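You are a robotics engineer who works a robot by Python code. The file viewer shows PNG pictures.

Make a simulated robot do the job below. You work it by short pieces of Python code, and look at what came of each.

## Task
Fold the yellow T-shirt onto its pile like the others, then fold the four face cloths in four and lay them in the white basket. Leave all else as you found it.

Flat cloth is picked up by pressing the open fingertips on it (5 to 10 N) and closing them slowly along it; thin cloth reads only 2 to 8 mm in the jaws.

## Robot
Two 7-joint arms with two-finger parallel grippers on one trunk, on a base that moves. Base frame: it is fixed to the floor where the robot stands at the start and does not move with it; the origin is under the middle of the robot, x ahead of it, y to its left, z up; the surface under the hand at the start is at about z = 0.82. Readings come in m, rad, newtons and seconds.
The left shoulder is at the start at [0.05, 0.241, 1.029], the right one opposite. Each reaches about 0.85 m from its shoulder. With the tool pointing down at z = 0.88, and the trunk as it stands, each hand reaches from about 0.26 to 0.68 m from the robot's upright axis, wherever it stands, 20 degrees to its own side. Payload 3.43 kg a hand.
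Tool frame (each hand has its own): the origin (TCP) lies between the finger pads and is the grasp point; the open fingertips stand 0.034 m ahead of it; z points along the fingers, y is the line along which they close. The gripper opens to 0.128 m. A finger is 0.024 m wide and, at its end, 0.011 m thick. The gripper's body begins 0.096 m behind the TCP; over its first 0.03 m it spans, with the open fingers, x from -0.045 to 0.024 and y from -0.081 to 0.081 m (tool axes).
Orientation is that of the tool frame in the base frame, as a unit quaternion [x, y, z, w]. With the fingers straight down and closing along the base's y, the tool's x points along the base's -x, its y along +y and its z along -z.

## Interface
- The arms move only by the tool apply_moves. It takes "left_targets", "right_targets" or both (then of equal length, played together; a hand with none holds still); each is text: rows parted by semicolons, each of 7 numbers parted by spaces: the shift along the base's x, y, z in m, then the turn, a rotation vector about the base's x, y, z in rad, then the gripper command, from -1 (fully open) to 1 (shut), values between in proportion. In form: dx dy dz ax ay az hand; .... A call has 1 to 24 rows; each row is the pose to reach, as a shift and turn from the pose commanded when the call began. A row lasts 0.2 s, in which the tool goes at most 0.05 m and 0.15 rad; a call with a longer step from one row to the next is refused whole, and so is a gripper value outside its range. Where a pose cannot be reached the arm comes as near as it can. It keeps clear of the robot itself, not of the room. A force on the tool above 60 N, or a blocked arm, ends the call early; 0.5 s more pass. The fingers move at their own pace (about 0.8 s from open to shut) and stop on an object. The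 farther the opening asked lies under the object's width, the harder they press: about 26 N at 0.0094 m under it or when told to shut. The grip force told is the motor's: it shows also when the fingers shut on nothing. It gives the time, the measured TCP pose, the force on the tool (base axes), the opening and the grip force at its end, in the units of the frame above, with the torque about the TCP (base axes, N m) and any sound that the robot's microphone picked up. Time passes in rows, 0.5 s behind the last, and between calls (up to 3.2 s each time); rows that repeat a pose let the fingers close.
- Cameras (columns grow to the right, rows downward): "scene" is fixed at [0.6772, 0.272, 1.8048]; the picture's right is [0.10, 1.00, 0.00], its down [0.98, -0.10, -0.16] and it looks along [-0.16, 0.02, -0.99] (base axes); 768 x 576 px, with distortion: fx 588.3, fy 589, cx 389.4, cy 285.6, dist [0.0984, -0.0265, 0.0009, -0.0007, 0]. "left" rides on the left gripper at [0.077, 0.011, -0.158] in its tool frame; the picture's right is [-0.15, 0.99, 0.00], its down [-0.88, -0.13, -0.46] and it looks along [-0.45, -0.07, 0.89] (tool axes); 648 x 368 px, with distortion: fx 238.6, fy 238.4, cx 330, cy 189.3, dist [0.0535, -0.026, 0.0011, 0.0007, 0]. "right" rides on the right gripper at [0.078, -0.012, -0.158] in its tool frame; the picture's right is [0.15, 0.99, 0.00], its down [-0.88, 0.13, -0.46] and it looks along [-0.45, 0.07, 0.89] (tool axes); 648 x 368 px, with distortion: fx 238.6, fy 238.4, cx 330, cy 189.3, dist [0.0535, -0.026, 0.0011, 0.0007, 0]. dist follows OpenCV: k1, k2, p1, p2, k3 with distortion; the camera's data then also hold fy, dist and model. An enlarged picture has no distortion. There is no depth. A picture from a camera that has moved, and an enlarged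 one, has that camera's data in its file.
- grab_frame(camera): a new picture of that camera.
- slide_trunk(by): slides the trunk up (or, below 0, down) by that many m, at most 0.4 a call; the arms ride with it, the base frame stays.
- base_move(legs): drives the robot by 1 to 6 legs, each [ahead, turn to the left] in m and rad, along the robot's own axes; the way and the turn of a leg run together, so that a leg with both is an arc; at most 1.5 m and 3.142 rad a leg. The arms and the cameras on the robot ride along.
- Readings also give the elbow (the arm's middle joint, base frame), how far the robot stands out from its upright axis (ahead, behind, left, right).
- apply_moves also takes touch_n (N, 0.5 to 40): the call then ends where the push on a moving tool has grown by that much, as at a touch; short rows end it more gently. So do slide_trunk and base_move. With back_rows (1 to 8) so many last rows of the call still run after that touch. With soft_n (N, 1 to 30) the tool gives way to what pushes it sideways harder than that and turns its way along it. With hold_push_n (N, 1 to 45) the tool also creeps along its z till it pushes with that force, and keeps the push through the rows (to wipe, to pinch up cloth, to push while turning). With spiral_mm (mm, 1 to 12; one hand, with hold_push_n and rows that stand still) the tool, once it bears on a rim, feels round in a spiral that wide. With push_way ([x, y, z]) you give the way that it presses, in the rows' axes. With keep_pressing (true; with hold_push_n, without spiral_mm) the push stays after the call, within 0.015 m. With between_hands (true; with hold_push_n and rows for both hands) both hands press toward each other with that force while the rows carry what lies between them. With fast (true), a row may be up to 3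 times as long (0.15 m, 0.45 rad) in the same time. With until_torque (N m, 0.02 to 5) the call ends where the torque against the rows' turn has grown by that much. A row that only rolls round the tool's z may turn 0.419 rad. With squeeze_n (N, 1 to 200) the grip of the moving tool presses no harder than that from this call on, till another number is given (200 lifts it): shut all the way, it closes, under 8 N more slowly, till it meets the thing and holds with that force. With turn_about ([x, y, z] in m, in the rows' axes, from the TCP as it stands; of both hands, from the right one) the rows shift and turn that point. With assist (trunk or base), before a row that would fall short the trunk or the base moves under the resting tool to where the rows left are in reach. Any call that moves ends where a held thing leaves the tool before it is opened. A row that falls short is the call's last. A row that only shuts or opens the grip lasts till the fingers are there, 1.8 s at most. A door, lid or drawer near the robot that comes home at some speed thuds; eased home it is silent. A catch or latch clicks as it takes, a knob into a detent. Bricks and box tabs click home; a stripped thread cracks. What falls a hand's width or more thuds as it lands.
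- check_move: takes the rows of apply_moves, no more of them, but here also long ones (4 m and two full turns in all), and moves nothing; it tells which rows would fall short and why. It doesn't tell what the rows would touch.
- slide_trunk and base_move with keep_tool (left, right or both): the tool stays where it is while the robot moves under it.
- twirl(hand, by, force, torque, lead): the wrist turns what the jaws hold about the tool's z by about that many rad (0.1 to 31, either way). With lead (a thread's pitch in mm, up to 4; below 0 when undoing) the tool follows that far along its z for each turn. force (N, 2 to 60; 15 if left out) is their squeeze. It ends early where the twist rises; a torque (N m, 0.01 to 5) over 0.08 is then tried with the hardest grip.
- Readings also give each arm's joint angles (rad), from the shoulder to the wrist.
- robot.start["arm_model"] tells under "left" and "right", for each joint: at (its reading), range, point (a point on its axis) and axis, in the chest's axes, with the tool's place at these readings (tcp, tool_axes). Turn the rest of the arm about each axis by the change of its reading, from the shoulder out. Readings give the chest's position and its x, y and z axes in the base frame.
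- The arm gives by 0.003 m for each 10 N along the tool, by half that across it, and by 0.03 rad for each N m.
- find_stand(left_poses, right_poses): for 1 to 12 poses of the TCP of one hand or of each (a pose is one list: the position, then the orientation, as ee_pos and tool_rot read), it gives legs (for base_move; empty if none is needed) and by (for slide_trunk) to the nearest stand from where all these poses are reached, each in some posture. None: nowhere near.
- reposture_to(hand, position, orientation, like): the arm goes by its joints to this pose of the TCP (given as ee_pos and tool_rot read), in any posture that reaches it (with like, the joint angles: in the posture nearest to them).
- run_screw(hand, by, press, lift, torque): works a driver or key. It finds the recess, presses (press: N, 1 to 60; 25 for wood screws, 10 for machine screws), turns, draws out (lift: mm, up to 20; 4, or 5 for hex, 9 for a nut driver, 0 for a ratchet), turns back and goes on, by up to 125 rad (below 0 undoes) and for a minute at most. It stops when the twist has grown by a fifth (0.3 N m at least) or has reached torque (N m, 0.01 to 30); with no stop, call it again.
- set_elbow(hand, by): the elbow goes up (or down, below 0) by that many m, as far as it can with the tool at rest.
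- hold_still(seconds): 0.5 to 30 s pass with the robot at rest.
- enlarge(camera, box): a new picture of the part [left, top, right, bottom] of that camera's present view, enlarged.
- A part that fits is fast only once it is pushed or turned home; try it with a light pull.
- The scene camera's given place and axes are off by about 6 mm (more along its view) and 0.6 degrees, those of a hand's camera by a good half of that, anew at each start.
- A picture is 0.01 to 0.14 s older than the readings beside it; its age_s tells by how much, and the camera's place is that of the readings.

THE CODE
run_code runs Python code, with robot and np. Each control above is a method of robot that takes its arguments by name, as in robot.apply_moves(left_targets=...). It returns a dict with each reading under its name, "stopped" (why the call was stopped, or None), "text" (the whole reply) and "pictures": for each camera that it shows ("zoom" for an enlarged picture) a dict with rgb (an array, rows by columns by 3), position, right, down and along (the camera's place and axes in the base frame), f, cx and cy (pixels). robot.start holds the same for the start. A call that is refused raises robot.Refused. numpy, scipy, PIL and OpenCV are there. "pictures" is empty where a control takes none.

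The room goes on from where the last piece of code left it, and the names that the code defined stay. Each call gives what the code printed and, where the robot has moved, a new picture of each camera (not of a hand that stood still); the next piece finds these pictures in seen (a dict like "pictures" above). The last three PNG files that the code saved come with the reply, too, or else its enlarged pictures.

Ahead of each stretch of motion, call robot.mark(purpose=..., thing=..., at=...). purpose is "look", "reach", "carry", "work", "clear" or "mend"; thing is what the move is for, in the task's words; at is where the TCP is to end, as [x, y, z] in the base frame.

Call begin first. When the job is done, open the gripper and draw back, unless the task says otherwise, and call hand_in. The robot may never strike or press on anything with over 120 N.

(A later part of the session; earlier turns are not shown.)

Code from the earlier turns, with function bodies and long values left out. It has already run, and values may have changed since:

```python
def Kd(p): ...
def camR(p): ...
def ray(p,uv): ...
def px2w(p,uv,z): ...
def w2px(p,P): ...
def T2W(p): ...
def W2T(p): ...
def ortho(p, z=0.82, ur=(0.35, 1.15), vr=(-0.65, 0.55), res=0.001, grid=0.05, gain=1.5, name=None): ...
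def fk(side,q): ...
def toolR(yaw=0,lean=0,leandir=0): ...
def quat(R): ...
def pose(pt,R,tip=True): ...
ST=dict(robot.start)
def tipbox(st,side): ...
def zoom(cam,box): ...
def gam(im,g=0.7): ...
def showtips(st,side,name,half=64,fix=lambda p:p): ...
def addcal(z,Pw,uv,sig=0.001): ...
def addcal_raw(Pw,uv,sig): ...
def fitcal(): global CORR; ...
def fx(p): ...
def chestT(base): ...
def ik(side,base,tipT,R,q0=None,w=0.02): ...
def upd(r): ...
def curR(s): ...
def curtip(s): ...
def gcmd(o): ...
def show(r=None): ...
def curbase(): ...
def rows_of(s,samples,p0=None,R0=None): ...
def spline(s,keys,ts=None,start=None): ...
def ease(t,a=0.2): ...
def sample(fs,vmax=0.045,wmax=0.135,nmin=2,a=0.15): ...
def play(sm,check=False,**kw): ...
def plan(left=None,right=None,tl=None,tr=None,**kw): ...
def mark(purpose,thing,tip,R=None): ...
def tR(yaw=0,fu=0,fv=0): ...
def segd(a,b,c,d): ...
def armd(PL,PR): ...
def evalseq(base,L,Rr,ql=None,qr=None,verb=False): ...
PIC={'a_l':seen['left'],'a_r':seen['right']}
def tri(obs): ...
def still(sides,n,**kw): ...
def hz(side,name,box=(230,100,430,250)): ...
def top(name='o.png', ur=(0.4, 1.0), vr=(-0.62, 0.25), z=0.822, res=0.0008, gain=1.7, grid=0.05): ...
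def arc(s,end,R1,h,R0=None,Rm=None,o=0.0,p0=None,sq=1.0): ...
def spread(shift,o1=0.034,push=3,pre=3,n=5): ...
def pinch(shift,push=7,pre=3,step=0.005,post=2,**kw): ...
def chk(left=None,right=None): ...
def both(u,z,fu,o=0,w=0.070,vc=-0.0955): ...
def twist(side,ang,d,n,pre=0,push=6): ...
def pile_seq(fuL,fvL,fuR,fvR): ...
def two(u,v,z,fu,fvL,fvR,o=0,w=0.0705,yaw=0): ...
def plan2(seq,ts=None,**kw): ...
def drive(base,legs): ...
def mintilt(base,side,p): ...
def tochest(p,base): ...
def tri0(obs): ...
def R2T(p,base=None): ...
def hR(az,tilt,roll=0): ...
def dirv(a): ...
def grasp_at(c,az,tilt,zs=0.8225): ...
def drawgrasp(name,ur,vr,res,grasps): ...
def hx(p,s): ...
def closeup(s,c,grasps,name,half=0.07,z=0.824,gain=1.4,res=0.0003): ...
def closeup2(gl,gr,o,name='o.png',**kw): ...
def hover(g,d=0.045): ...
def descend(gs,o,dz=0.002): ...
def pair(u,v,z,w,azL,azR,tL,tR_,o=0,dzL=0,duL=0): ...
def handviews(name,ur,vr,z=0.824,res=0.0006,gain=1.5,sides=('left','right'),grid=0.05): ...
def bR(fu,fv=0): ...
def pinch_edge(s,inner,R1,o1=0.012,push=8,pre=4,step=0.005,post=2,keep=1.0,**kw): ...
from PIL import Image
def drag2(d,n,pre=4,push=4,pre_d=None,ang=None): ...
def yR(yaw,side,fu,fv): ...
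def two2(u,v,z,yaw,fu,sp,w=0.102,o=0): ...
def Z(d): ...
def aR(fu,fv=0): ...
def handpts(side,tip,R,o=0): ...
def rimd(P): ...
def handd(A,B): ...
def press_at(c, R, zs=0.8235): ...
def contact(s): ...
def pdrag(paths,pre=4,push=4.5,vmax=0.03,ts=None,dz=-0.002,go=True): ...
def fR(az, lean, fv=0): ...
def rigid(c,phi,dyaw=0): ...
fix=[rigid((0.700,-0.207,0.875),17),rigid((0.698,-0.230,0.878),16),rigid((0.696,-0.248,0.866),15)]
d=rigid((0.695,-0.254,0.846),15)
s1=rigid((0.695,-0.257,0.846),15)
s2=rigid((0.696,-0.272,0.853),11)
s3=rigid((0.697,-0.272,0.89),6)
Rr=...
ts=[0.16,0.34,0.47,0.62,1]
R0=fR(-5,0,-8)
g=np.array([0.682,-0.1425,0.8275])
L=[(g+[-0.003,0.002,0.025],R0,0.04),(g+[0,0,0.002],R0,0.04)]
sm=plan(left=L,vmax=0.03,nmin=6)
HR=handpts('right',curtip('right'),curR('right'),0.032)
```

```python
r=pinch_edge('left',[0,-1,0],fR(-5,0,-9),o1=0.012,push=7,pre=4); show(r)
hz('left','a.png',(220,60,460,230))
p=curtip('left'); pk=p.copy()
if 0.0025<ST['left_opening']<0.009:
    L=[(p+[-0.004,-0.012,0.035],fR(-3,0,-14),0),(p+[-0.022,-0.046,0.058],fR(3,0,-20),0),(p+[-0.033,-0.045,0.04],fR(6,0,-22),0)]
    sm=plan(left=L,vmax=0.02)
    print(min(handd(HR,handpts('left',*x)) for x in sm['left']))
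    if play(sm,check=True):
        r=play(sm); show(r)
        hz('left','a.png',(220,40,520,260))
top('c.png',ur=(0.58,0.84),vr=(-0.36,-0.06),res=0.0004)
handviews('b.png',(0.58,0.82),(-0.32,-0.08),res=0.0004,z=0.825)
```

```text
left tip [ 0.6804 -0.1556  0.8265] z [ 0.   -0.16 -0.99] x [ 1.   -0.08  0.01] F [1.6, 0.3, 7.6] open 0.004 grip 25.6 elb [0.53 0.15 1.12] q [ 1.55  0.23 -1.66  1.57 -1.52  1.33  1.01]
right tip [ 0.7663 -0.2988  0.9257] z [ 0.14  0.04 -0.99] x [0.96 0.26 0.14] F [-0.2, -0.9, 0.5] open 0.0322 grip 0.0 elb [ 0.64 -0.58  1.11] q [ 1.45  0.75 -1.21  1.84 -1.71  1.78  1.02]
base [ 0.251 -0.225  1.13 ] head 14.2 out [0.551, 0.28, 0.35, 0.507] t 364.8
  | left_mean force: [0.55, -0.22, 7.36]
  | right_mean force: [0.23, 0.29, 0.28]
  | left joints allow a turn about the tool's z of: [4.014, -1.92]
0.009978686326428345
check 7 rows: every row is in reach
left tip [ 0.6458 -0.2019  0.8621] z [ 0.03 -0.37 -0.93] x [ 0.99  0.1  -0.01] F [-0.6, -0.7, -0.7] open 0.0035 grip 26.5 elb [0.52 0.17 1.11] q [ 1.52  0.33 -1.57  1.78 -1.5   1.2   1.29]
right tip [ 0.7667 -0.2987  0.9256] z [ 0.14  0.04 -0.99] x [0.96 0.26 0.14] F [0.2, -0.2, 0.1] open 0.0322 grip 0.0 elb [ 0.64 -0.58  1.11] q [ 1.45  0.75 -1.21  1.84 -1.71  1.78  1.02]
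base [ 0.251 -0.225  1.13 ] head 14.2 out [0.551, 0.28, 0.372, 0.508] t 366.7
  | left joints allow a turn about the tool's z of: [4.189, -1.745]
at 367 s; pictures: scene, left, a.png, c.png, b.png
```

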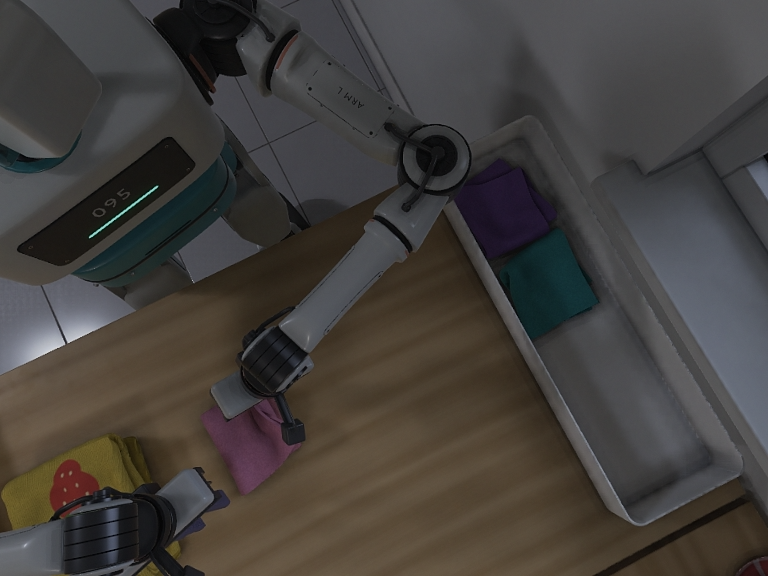

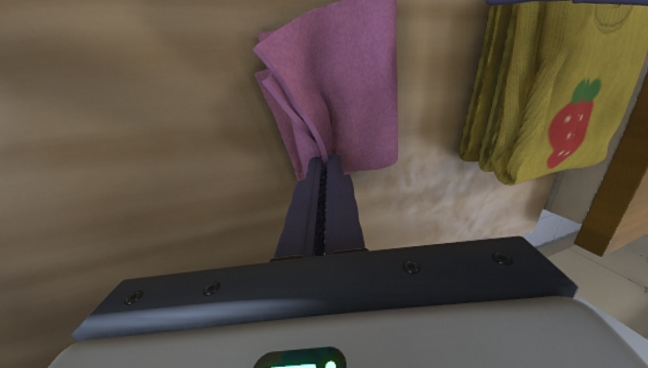

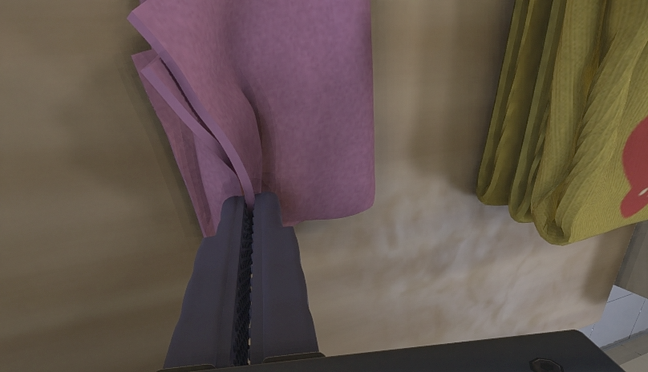

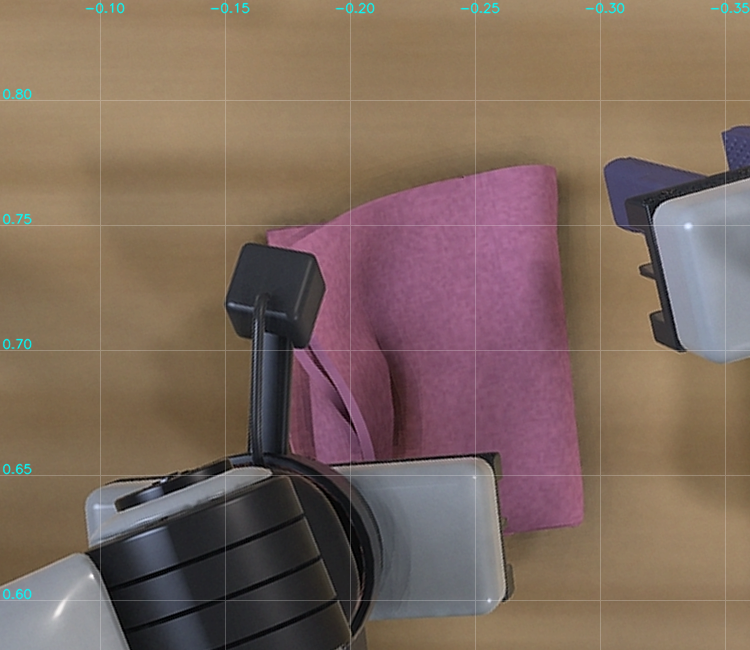

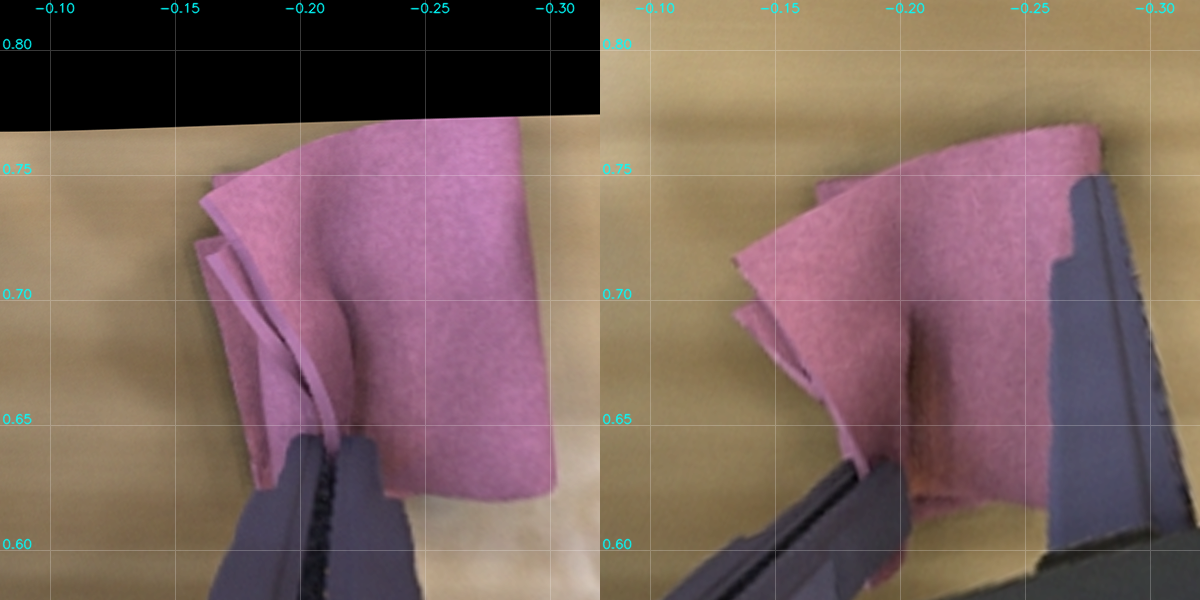

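```python
L=[(np.array([0.647,-0.204,0.838]),fR(7,0,-24),0)]
r=play(plan(left=L,vmax=0.008,nmin=4)); show(r)
top('c.png',ur=(0.58,0.84),vr=(-0.36,-0.06),res=0.0004)
handviews('b.png',(0.58,0.82),(-0.32,-0.08),res=0.0004,z=0.828)
hz('left','a.png',(220,20,480,220))
```

```text
left tip [ 0.6484 -0.2031  0.8403] z [ 0.06 -0.4  -0.91] x [0.99 0.12 0.01] F [-1.0, 1.1, 5.7] open 0.0032 grip 26.1 elb [0.51 0.18 1.1 ] q [ 1.47  0.36 -1.6   1.8  -1.57  1.13  1.3 ]
right tip [ 0.7664 -0.2984  0.9258] z [ 0.14  0.04 -0.99] x [0.96 0.26 0.14] F [0.4, 0.7, 0.3] open 0.0322 grip 0.0 elb [ 0.64 -0.58  1.11] q [ 1.45  0.75 -1.21  1.84 -1.71  1.78  1.02]
base [ 0.251 -0.224  1.13 ] head 14.2 out [0.551, 0.28, 0.383, 0.507] t 368.0
  | left joints allow a turn about the tool's z of: [4.189, -1.571]
at 368 s; pictures: scene, left, c.png, b.png, a.png
```

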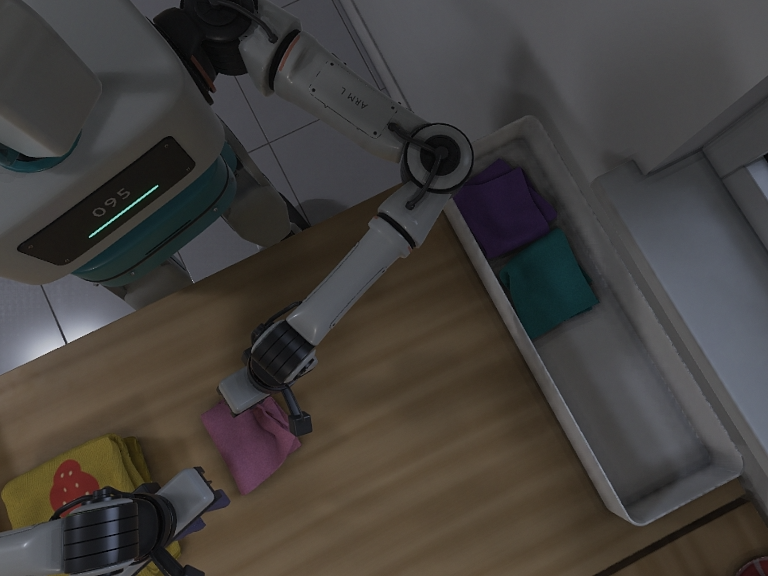

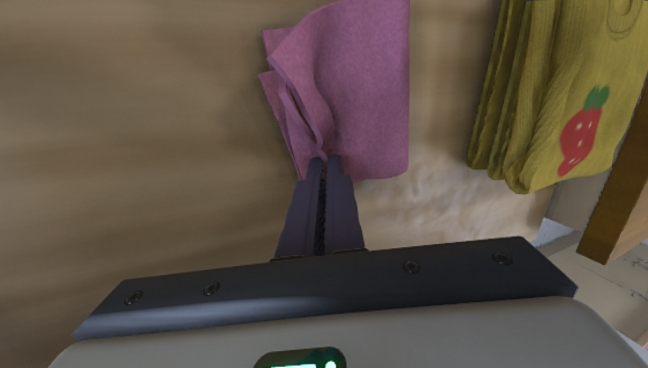

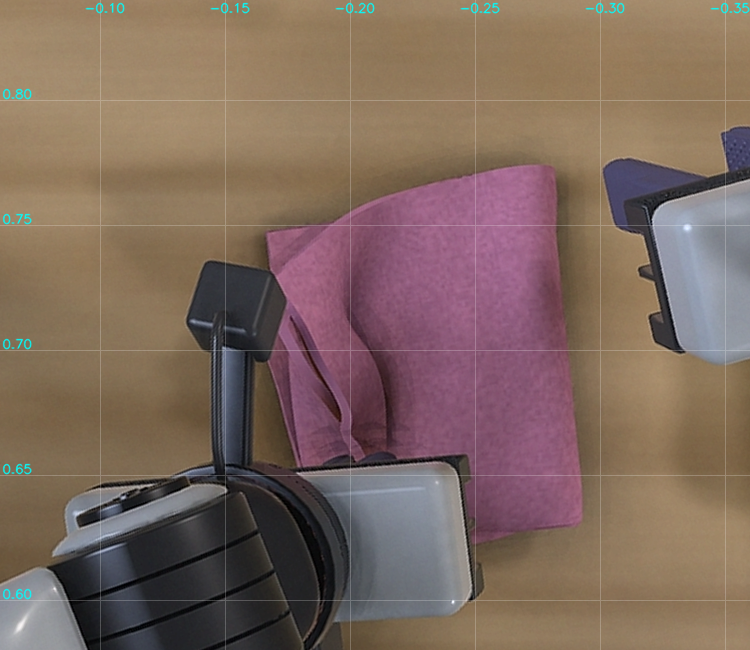

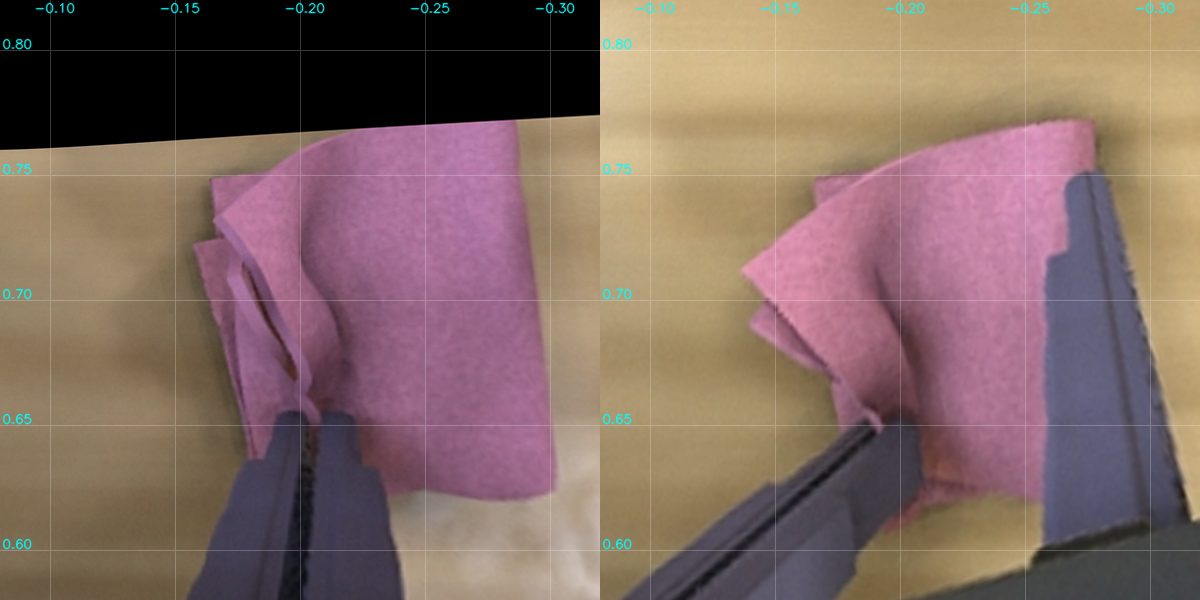

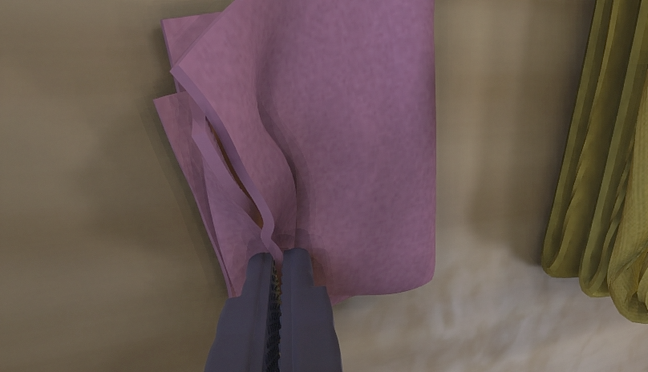

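```python
p=curtip('left'); R=curR('left')
L=[(p+[0,0.007,0.005],R,0.024),(p+[-0.002,0.034,0.006],R,0.024),(p+[0.002,0.046,0.03],fR(7,0,-18),0.03),(np.array([0.675,-0.15,0.885]),fR(8,0,-13),0.052)]
sm=plan(left=L,tl=[0.27,0.55,0.75,1],nmin=10,a=0.1)
if play(sm,check=True):
    r=play(sm); show(r)
top('c.png',ur=(0.58,0.84),vr=(-0.36,-0.06),res=0.0004)
handviews('b.png',(0.58,0.82),(-0.32,-0.08),res=0.0004,z=0.83)
hz('left','a.png',(250,20,500,220))
```

```text
check 10 rows: every row is in reach
left tip [ 0.6749 -0.15    0.8828] z [ 0.03 -0.22 -0.98] x [ 0.99  0.14 -0.  ] F [-0.8, -0.5, 0.9] open 0.0523 grip 0.0 elb [0.52 0.17 1.14] q [ 1.62  0.32 -1.57  1.67 -1.45  1.37  1.24]
right tip [ 0.7666 -0.2986  0.9256] z [ 0.14  0.04 -0.99] x [0.96 0.26 0.14] F [0.4, 0.5, 0.3] open 0.0322 grip 0.1 elb [ 0.64 -0.58  1.11] q [ 1.45  0.75 -1.21  1.84 -1.71  1.78  1.02]
base [ 0.251 -0.225  1.13 ] head 14.2 out [0.551, 0.28, 0.372, 0.507] t 370.5
  | left joints allow a turn about the tool's z of: [4.189, -1.745]
at 370 s; pictures: scene, left, c.png, b.png, a.png
```

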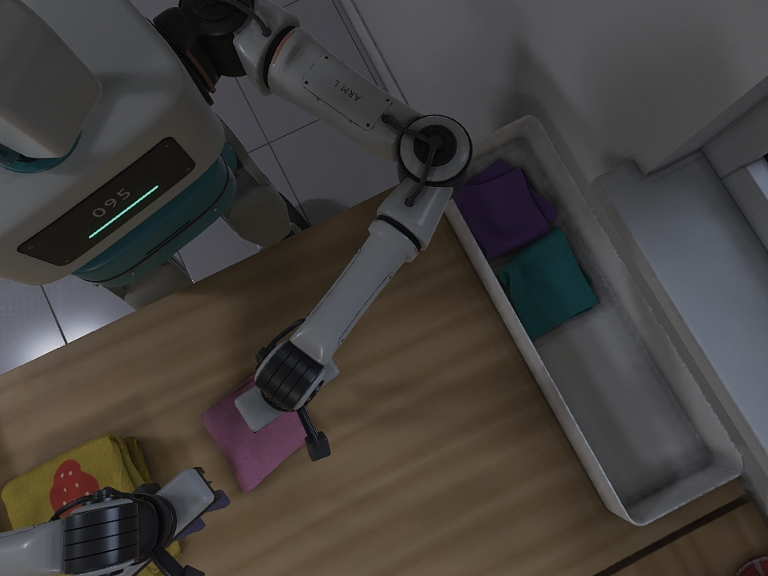

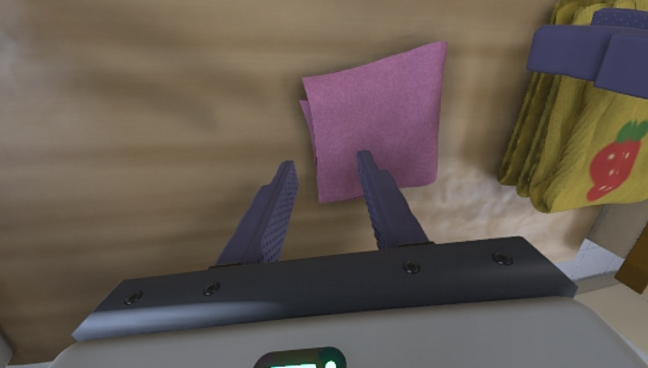

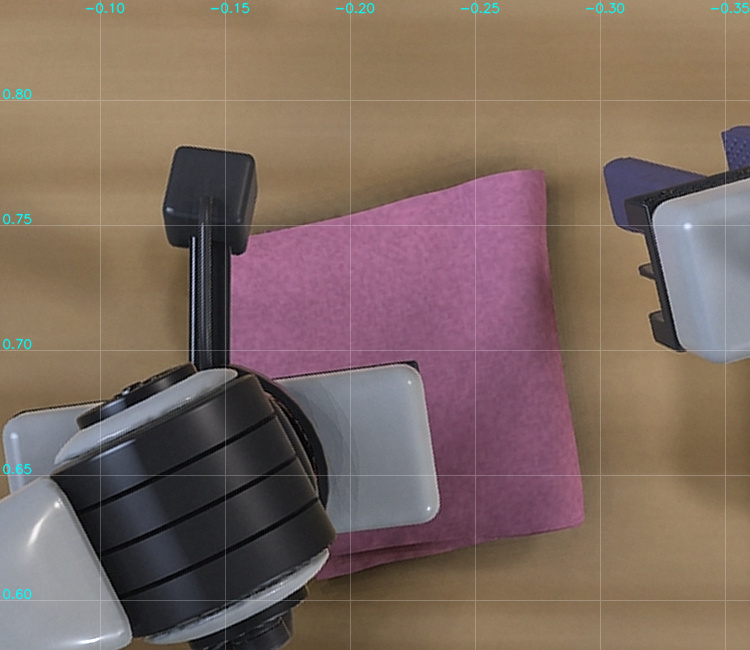

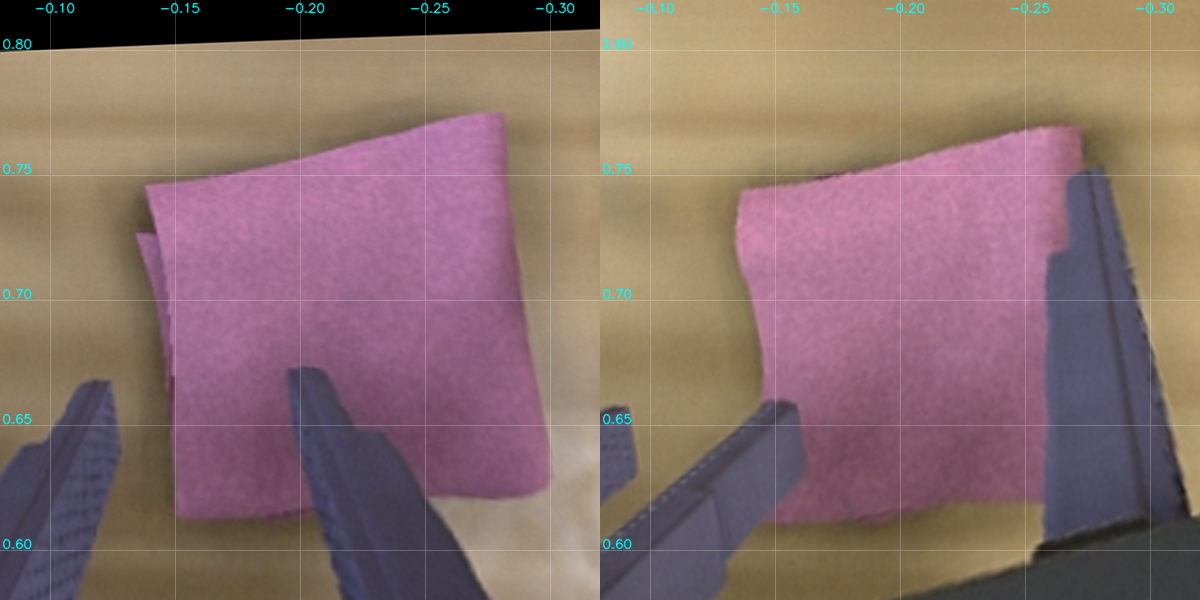

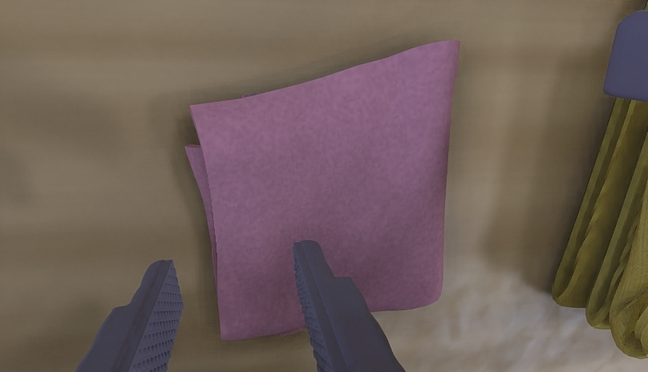

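```python
R0=Z(8)@bR(11); R1=Z(8)@bR(26)
g=np.array([0.632,-0.223,0.8285])
L=[(np.array([0.645,-0.20,0.875]),Z(28)@bR(6,-4),0.052),(g+[-0.002,0,0.022],R0,0.052),(g+[0,0,0.004],R0,0.052)]
sm=plan(left=L,tl=[0.55,0.82,1])
print(min(handd(HR,handpts('left',*x)) for x in sm['left']), evalseq(curbase(),sm['left'],None,np.array(ST['left_joint angles'])))
if play(sm,check=True) and chk([(g,R0,0.05),(g+[0.015,0.002,0],R1,0.01),(g+[0.02,0.002,0.1],R1,0.01)]):
    mark('reach','pink face cloth',g,R0)
    r=play(sm); show(r)
    hz('left','a.png',(160,40,460,260))
    handviews('b.png',(0.58,0.82),(-0.32,-0.08),res=0.0004,z=0.83)
```

```text
0.00047708587495538194 errL 0.000 errR 0.000 dist 0.000 elbV 0.17 q4L 1.66 q4R 0.00
check 20 rows: every row is in reach
every row is in reach
left tip [ 0.6323 -0.2231  0.8337] z [ 0.19  0.02 -0.98] x [ 0.14 -0.99  0.  ] F [-0.3, -0.5, -0.4] open 0.0523 grip 0.1 elb [0.55 0.06 1.15] q [ 1.66 -0.04 -1.74  1.75 -1.71  1.4   0.14]
right tip [ 0.7666 -0.2987  0.9256] z [ 0.14  0.04 -0.99] x [0.96 0.26 0.14] F [-0.3, 1.3, 0.2] open 0.0322 grip 0.1 elb [ 0.64 -0.58  1.11] q [ 1.44  0.75 -1.21  1.84 -1.71  1.78  1.02]
base [ 0.252 -0.225  1.13 ] head 14.2 out [0.551, 0.28, 0.294, 0.508] t 374.8
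  | left joints allow a turn about the tool's z of: [3.142, -3.142]
at 375 s; pictures: scene, left, a.png, b.png
```

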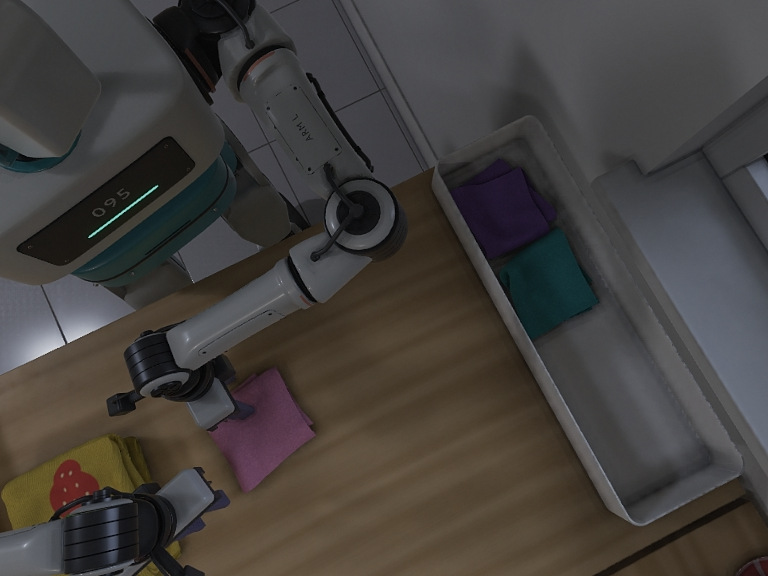

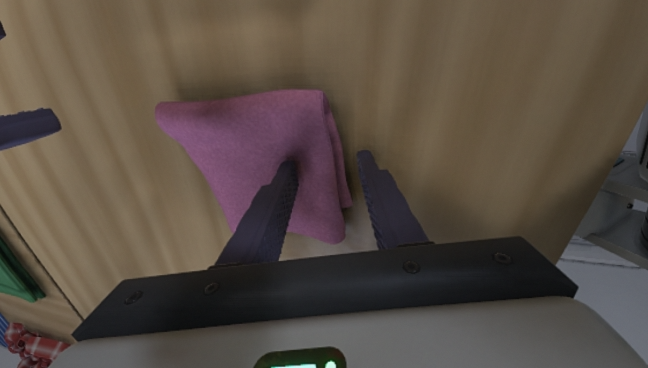

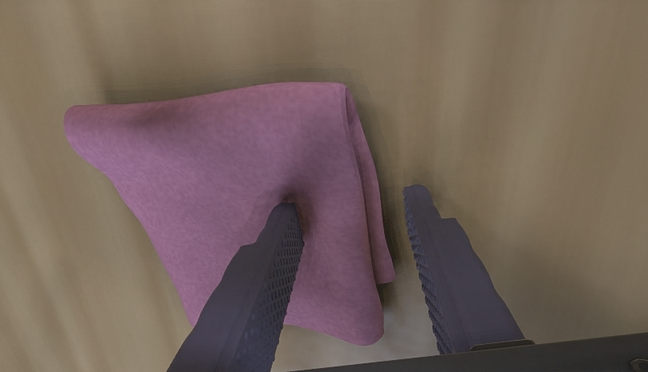

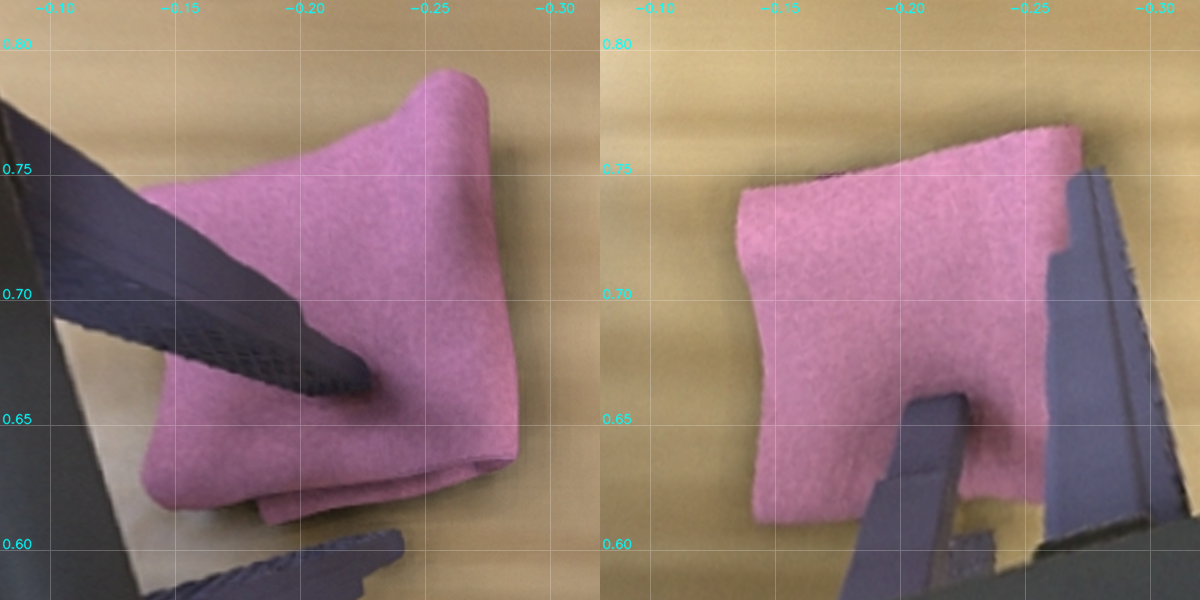

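```python
r=pinch_edge('left',[1,0,0],R1,o1=0.016,push=8,pre=4); show(r)
hz('left','a.png',(160,40,460,260))
handviews('b.png',(0.58,0.82),(-0.32,-0.08),res=0.0004,z=0.83)
```

```text
left tip [ 0.6518 -0.2206  0.8295] z [ 0.44  0.06 -0.9 ] x [ 0.14 -0.99  0.01] F [-0.7, 0.6, 9.1] open 0.0108 grip 23.7 elb [0.55 0.05 1.16] q [ 1.69 -0.09 -1.84  1.87 -1.98  1.41  0.38]
right tip [ 0.7662 -0.2985  0.9258] z [ 0.14  0.04 -0.99] x [0.96 0.26 0.14] F [-0.2, -1.1, 0.7] open 0.0322 grip 0.2 elb [ 0.64 -0.58  1.11] q [ 1.44  0.75 -1.22  1.84 -1.71  1.78  1.02]
base [ 0.251 -0.224  1.131] head 14.2 out [0.551, 0.28, 0.296, 0.507] t 378.2
  | left_mean force: [-0.76, 0.36, 9.39]
  | right_mean force: [-0.06, 0.03, 0.04]
  | left joints allow a turn about the tool's z of: [3.491, -3.142]
at 378 s; pictures: scene, left, a.png, b.png
```

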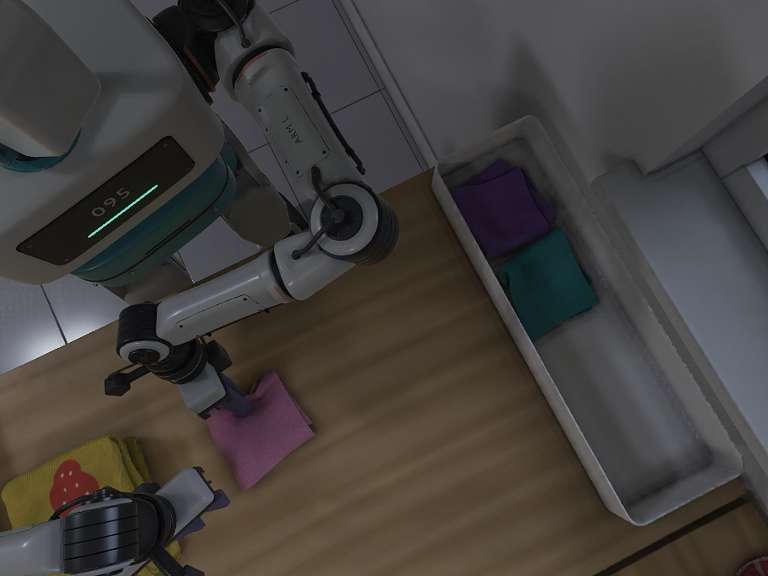

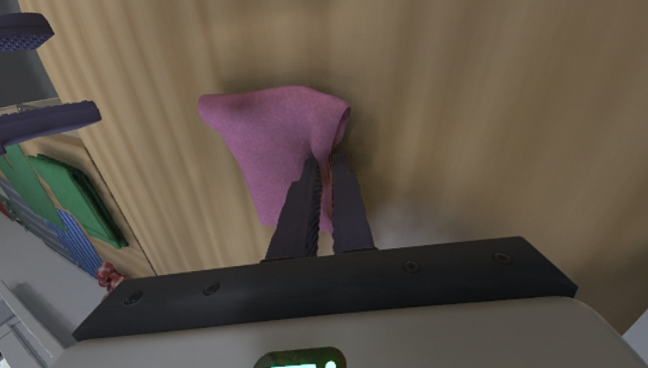

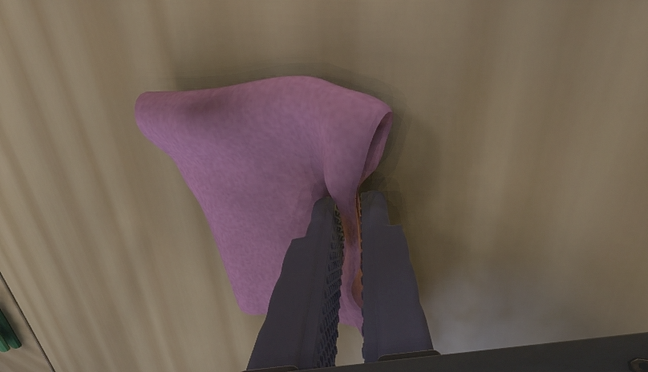

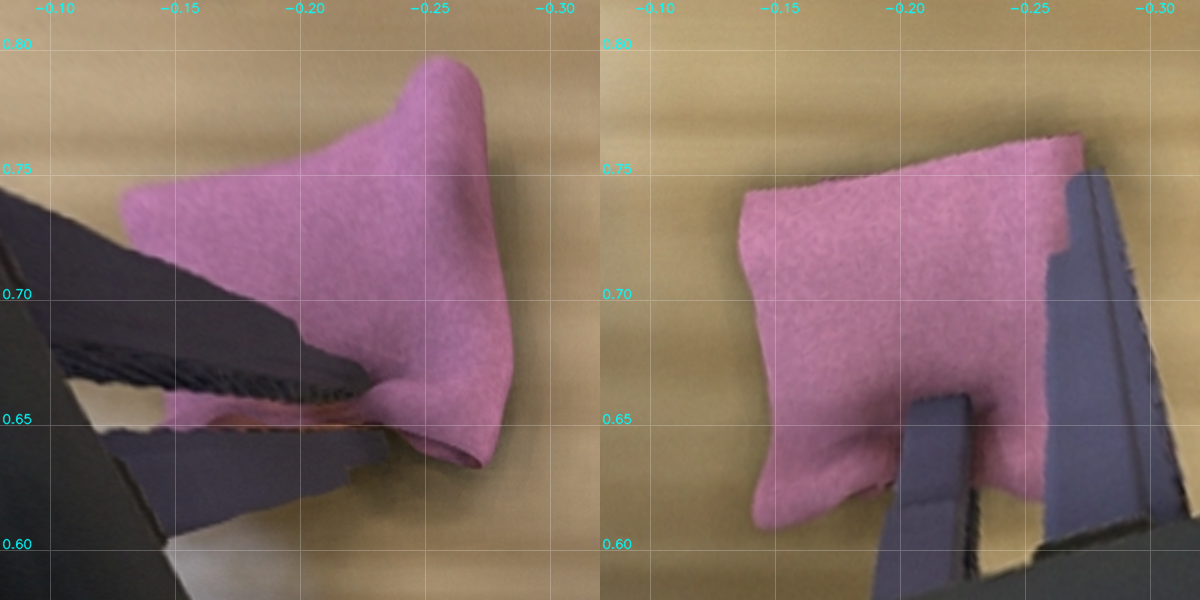

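```python
p=curtip('left')
L=[(p+[0.008,0.004,0.05],Z(8)@bR(24),0),(np.array([0.69,-0.185,0.945]),Z(7)@bR(20),0),(np.array([0.745,-0.06,1.025]),Z(4)@bR(24),0),(np.array([0.82,0.13,1.06]),bR(33),0),(np.array([0.88,0.285,1.052]),bR(39),0),(np.array([0.893,0.308,0.975]),bR(39),0)]
Rr=[(np.array([0.87,-0.37,0.965]),hR(5,20),0),(np.array([0.87,-0.37,0.965]),hR(5,20),0)]
fl=spline('left',L); frr=spline('right',Rr,[0.3,1])
sm=sample({'left':fl,'right':frr},vmax=0.042)
dmin=min(handd(handpts('left',*a),handpts('right',*b)) for a,b in zip(sm['left'],sm['right']))
print(dmin,evalseq(curbase(),sm['left'],sm['right'],np.array(ST['left_joint angles']),np.array(ST['right_joint angles'])), ik('right',curbase(),*Rr[0][:2],np.array(ST['right_joint angles']))[3][3])
if dmin>0.02 and play(sm,check=True):
    mark('carry','pink face cloth',L[-1][0],L[-1][1])
    r=play(sm); show(r)
    hz('left','a.png',(190,40,480,260))
    z=zoom('scene',[540,340,700,470]); Image.fromarray(gam(z['rgb'],0.7)).save('c.png')
```

```text
0.03999022001053378 errL 0.000 errR 0.000 dist 0.174 elbV 0.27 q4L 0.94 q4R 1.66 [ 0.6182973  -0.61412053  1.12294995]
check 24 rows: every row is in reach
left tip [0.8926 0.3094 0.9715] z [ 0.62  0.01 -0.78] x [ 0.   -1.   -0.01] F [-0.2, -0.8, -0.4] open 0.0094 grip 19.8 elb [0.43 0.27 1.14] q [ 1.62  0.75 -1.47  0.94 -1.59  1.03 -1.63]
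right tip [ 0.8693 -0.3706  0.9634] z [ 0.34  0.03 -0.94] x [0.94 0.08 0.34] F [0.5, -0.8, -0.1] open 0.0001 grip 14.3 elb [ 0.62 -0.61  1.12] q [ 1.49  0.87 -1.18  1.69 -1.87  1.69  0.9 ]
base [ 0.252 -0.225  1.129] head 14.2 out [0.764, 0.28, 0.499, 0.537] t 383.4
  | left joints allow a turn about the tool's z of: [1.222, -4.538]
  | right joints allow a turn about the tool's z of: [2.094, -3.84]
at 384 s; pictures: scene, right, left, a.png, c.png
```

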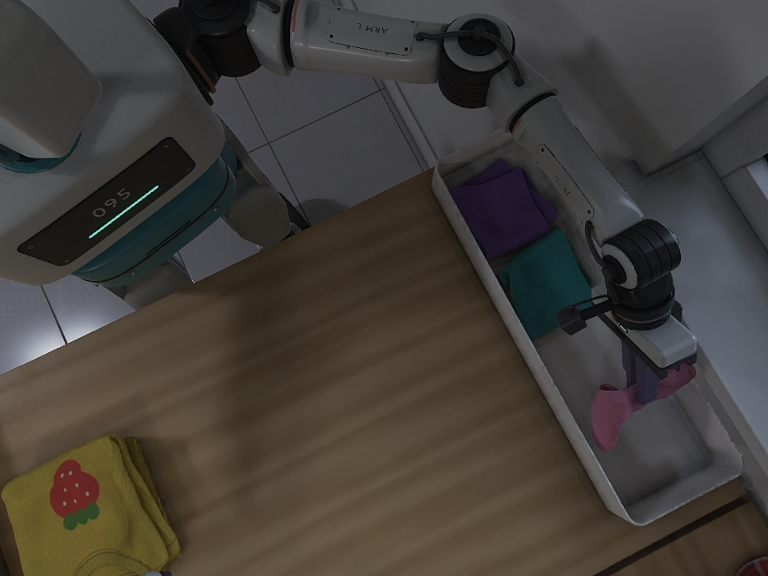

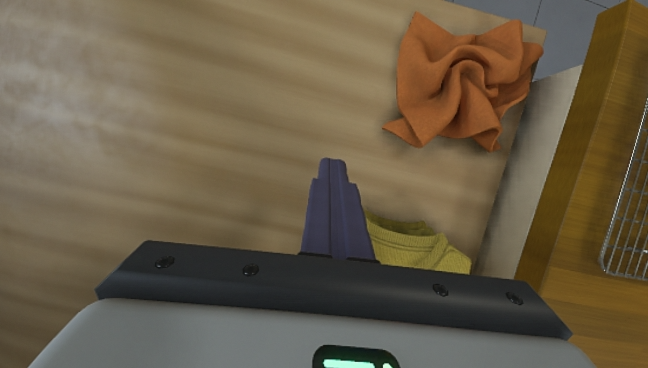

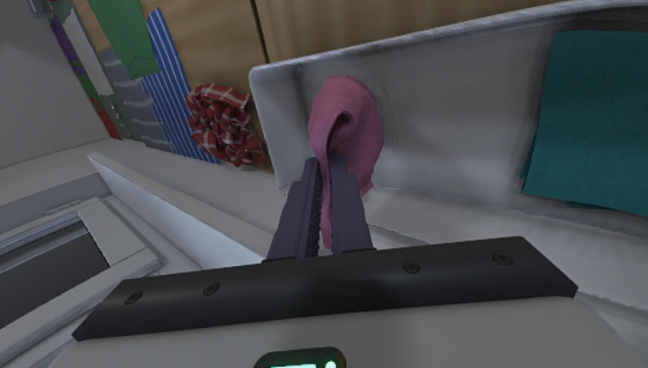

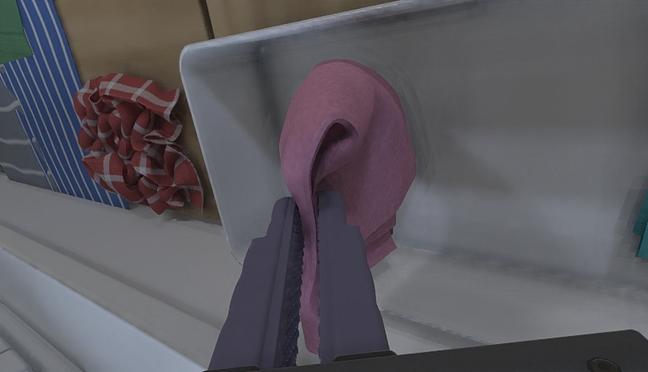

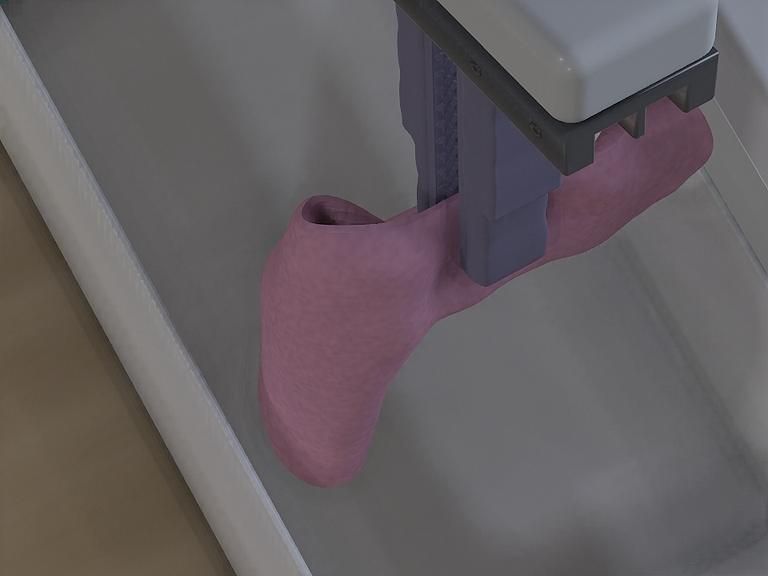

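```python
lay=[(np.array([0.895,0.309,0.935]),bR(38),0),(np.array([0.883,0.309,0.915]),bR(37),0),(np.array([0.853,0.309,0.883]),bR(34),0),(np.array([0.824,0.309,0.857]),bR(31),0),(np.array([0.808,0.309,0.843]),bR(30),0)]
sm=plan(left=lay,vmax=0.02)
if play(sm,check=True):
    mark('carry','pink face cloth',lay[-1][0],lay[-1][1])
    r=play(sm); show(r)
    hz('left','a.png',(170,40,480,260))
    top('c.png',ur=(0.7,1.0),vr=(0.18,0.46),res=0.0004,z=0.835)
```

```text
check 10 rows: every row is in reach
left tip [0.8082 0.3076 0.8419] z [ 0.51 -0.   -0.86] x [-0. -1.  0.] F [0.6, -0.2, 0.9] open 0.0094 grip 19.9 elb [0.37 0.3  1.1 ] q [ 1.44  0.96 -1.53  1.25 -1.64  0.95 -1.52]
right tip [ 0.8692 -0.3708  0.9634] z [ 0.34  0.03 -0.94] x [0.94 0.08 0.34] F [0.1, -0.2, -0.9] open 0.0001 grip 14.6 elb [ 0.62 -0.61  1.12] q [ 1.49  0.87 -1.18  1.69 -1.87  1.69  0.9 ]
base [ 0.252 -0.225  1.129] head 14.2 out [0.682, 0.28, 0.543, 0.537] t 386.7
  | left joints allow a turn about the tool's z of: [1.396, -4.538]
at 387 s; pictures: scene, left, a.png, c.png
```

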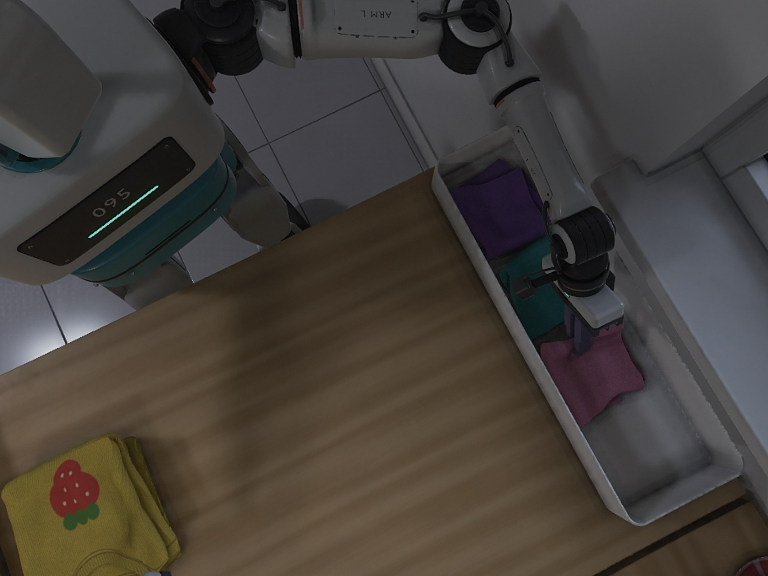

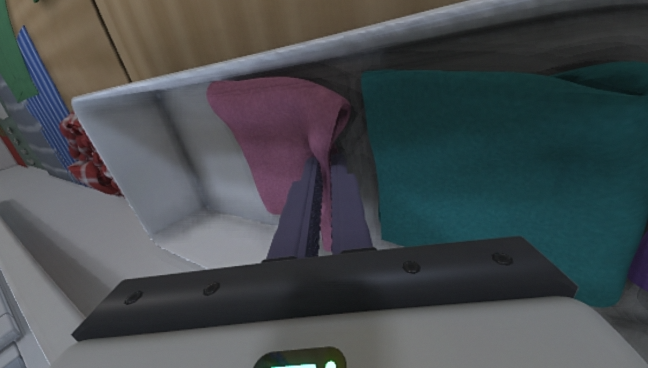

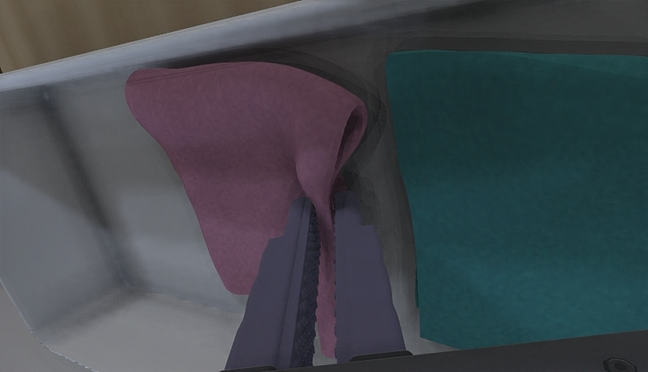

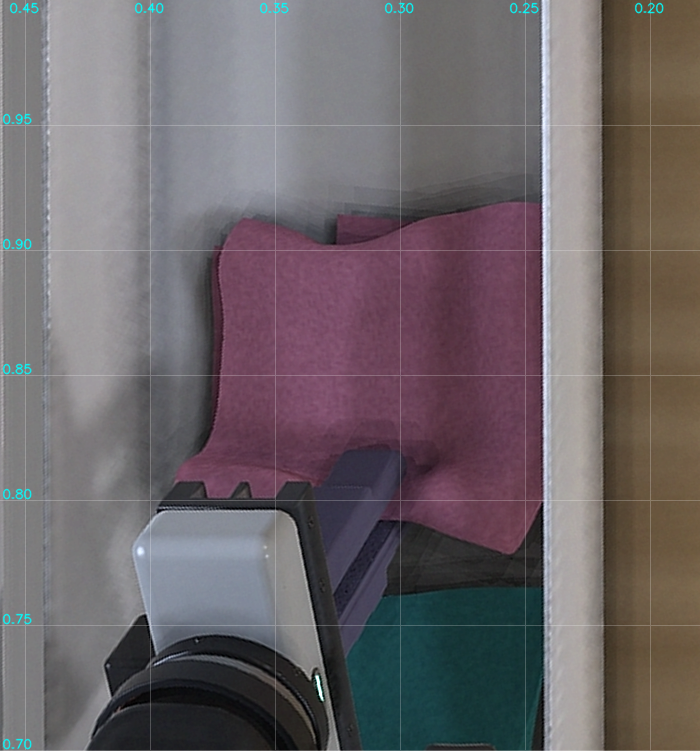

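```python
pr=hx(robot.grab_frame(camera='right')['pictures']['right'],'right')
for z in (0.9,0.95,1.0): print(z,W2T(px2w(pr,[(602,268),(645,100),(517,278),(598,15)],z)).round(3).tolist())
zz=zoom('right',(370,0,560,165)); Image.fromarray(gam(zz['rgb'],0.8)).save('b.png')
ortho(hx(zz,'right'),z=0.824,ur=(0.9,1.16),vr=(-0.68,-0.40),res=0.00035,gain=1.3,name='a.png',grid=0.02)
PIC['or1']=hx(zz,'right')
```

```text
0.9 [[0.825, -0.726, 0.9], [1.027, -0.708, 0.9], [0.79, -0.624, 0.9], [1.097, -0.619, 0.9]]
0.95 [[0.834, -0.659, 0.95], [0.999, -0.644, 0.95], [0.806, -0.575, 0.95], [1.056, -0.571, 0.95]]
1.0 [[0.843, -0.591, 1.0], [0.971, -0.579, 1.0], [0.821, -0.526, 1.0], [1.015, -0.523, 1.0]]
at 387 s; pictures: b.png, a.png
```

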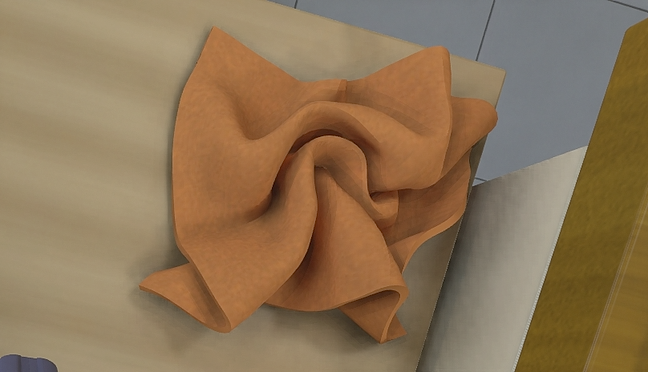

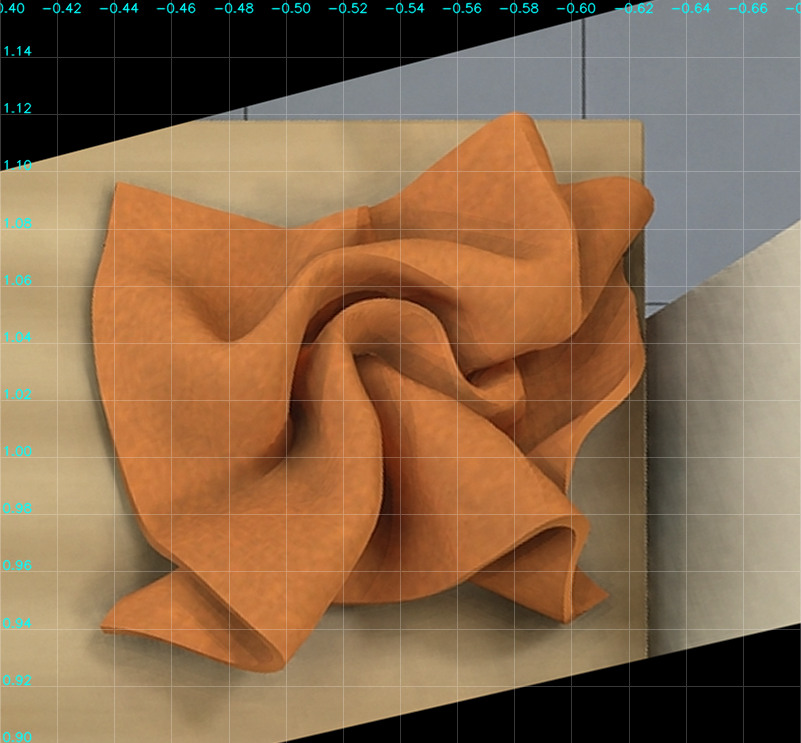

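```python
p=curtip('left'); R=curR('left')
L=[(p+[-0.006,0,0.001],R,0),(p+[-0.010,0,0.005],R,0.032),(p+[-0.026,0,0.015],R,0.032),(p+[-0.040,0,0.05],bR(28),0.032),(np.array([0.755,0.285,0.975]),Z(15)@bR(24),0.032),(np.array([0.745,0.20,0.99]),hR(-1,24),0.0)]
ts=[0.06,0.19,0.29,0.39,0.58,1]
sm=plan(left=L,tl=ts,a=0.08)
print(evalseq(curbase(),sm['left'],None,np.array(ST['left_joint angles'])), max(handpts('left',*x)[:,1].max() for x in sm['left']))
if play(sm,check=True):
    mark('clear','pink face cloth',L[-1][0],L[-1][1])
    r=play(sm); show(r)
    top('c.png',ur=(0.7,1.0),vr=(0.18,0.46),res=0.0004,z=0.835)
    handviews('a.png',(0.72,0.98),(0.2,0.42),res=0.0004,z=0.835,sides=('left',),gain=2)
```

```text
errL 0.000 errR 0.000 dist 0.000 elbV 0.32 q4L 1.25 q4R 0.00 0.354068447691541
check 26 rows: every row is in reach
left tip [0.7445 0.1997 0.9903] z [ 0.41 -0.   -0.91] x [ 0.91 -0.01  0.41] F [0.3, 0.8, 0.1] open 0.0 grip 20.3 elb [0.37 0.31 1.16] q [ 1.74  0.99 -1.47  1.65 -1.62  1.43  0.42]
right tip [ 0.8693 -0.3707  0.9635] z [ 0.34  0.03 -0.94] x [0.94 0.08 0.34] F [0.6, 0.0, -0.7] open 0.0001 grip 14.4 elb [ 0.62 -0.61  1.12] q [ 1.49  0.87 -1.18  1.69 -1.87  1.69  0.9 ]
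base [ 0.252 -0.225  1.129] head 14.2 out [0.592, 0.28, 0.553, 0.537] t 392.9
  | left joints allow a turn about the tool's z of: [3.316, -2.618]
at 393 s; pictures: scene, left, c.png, a.png
```

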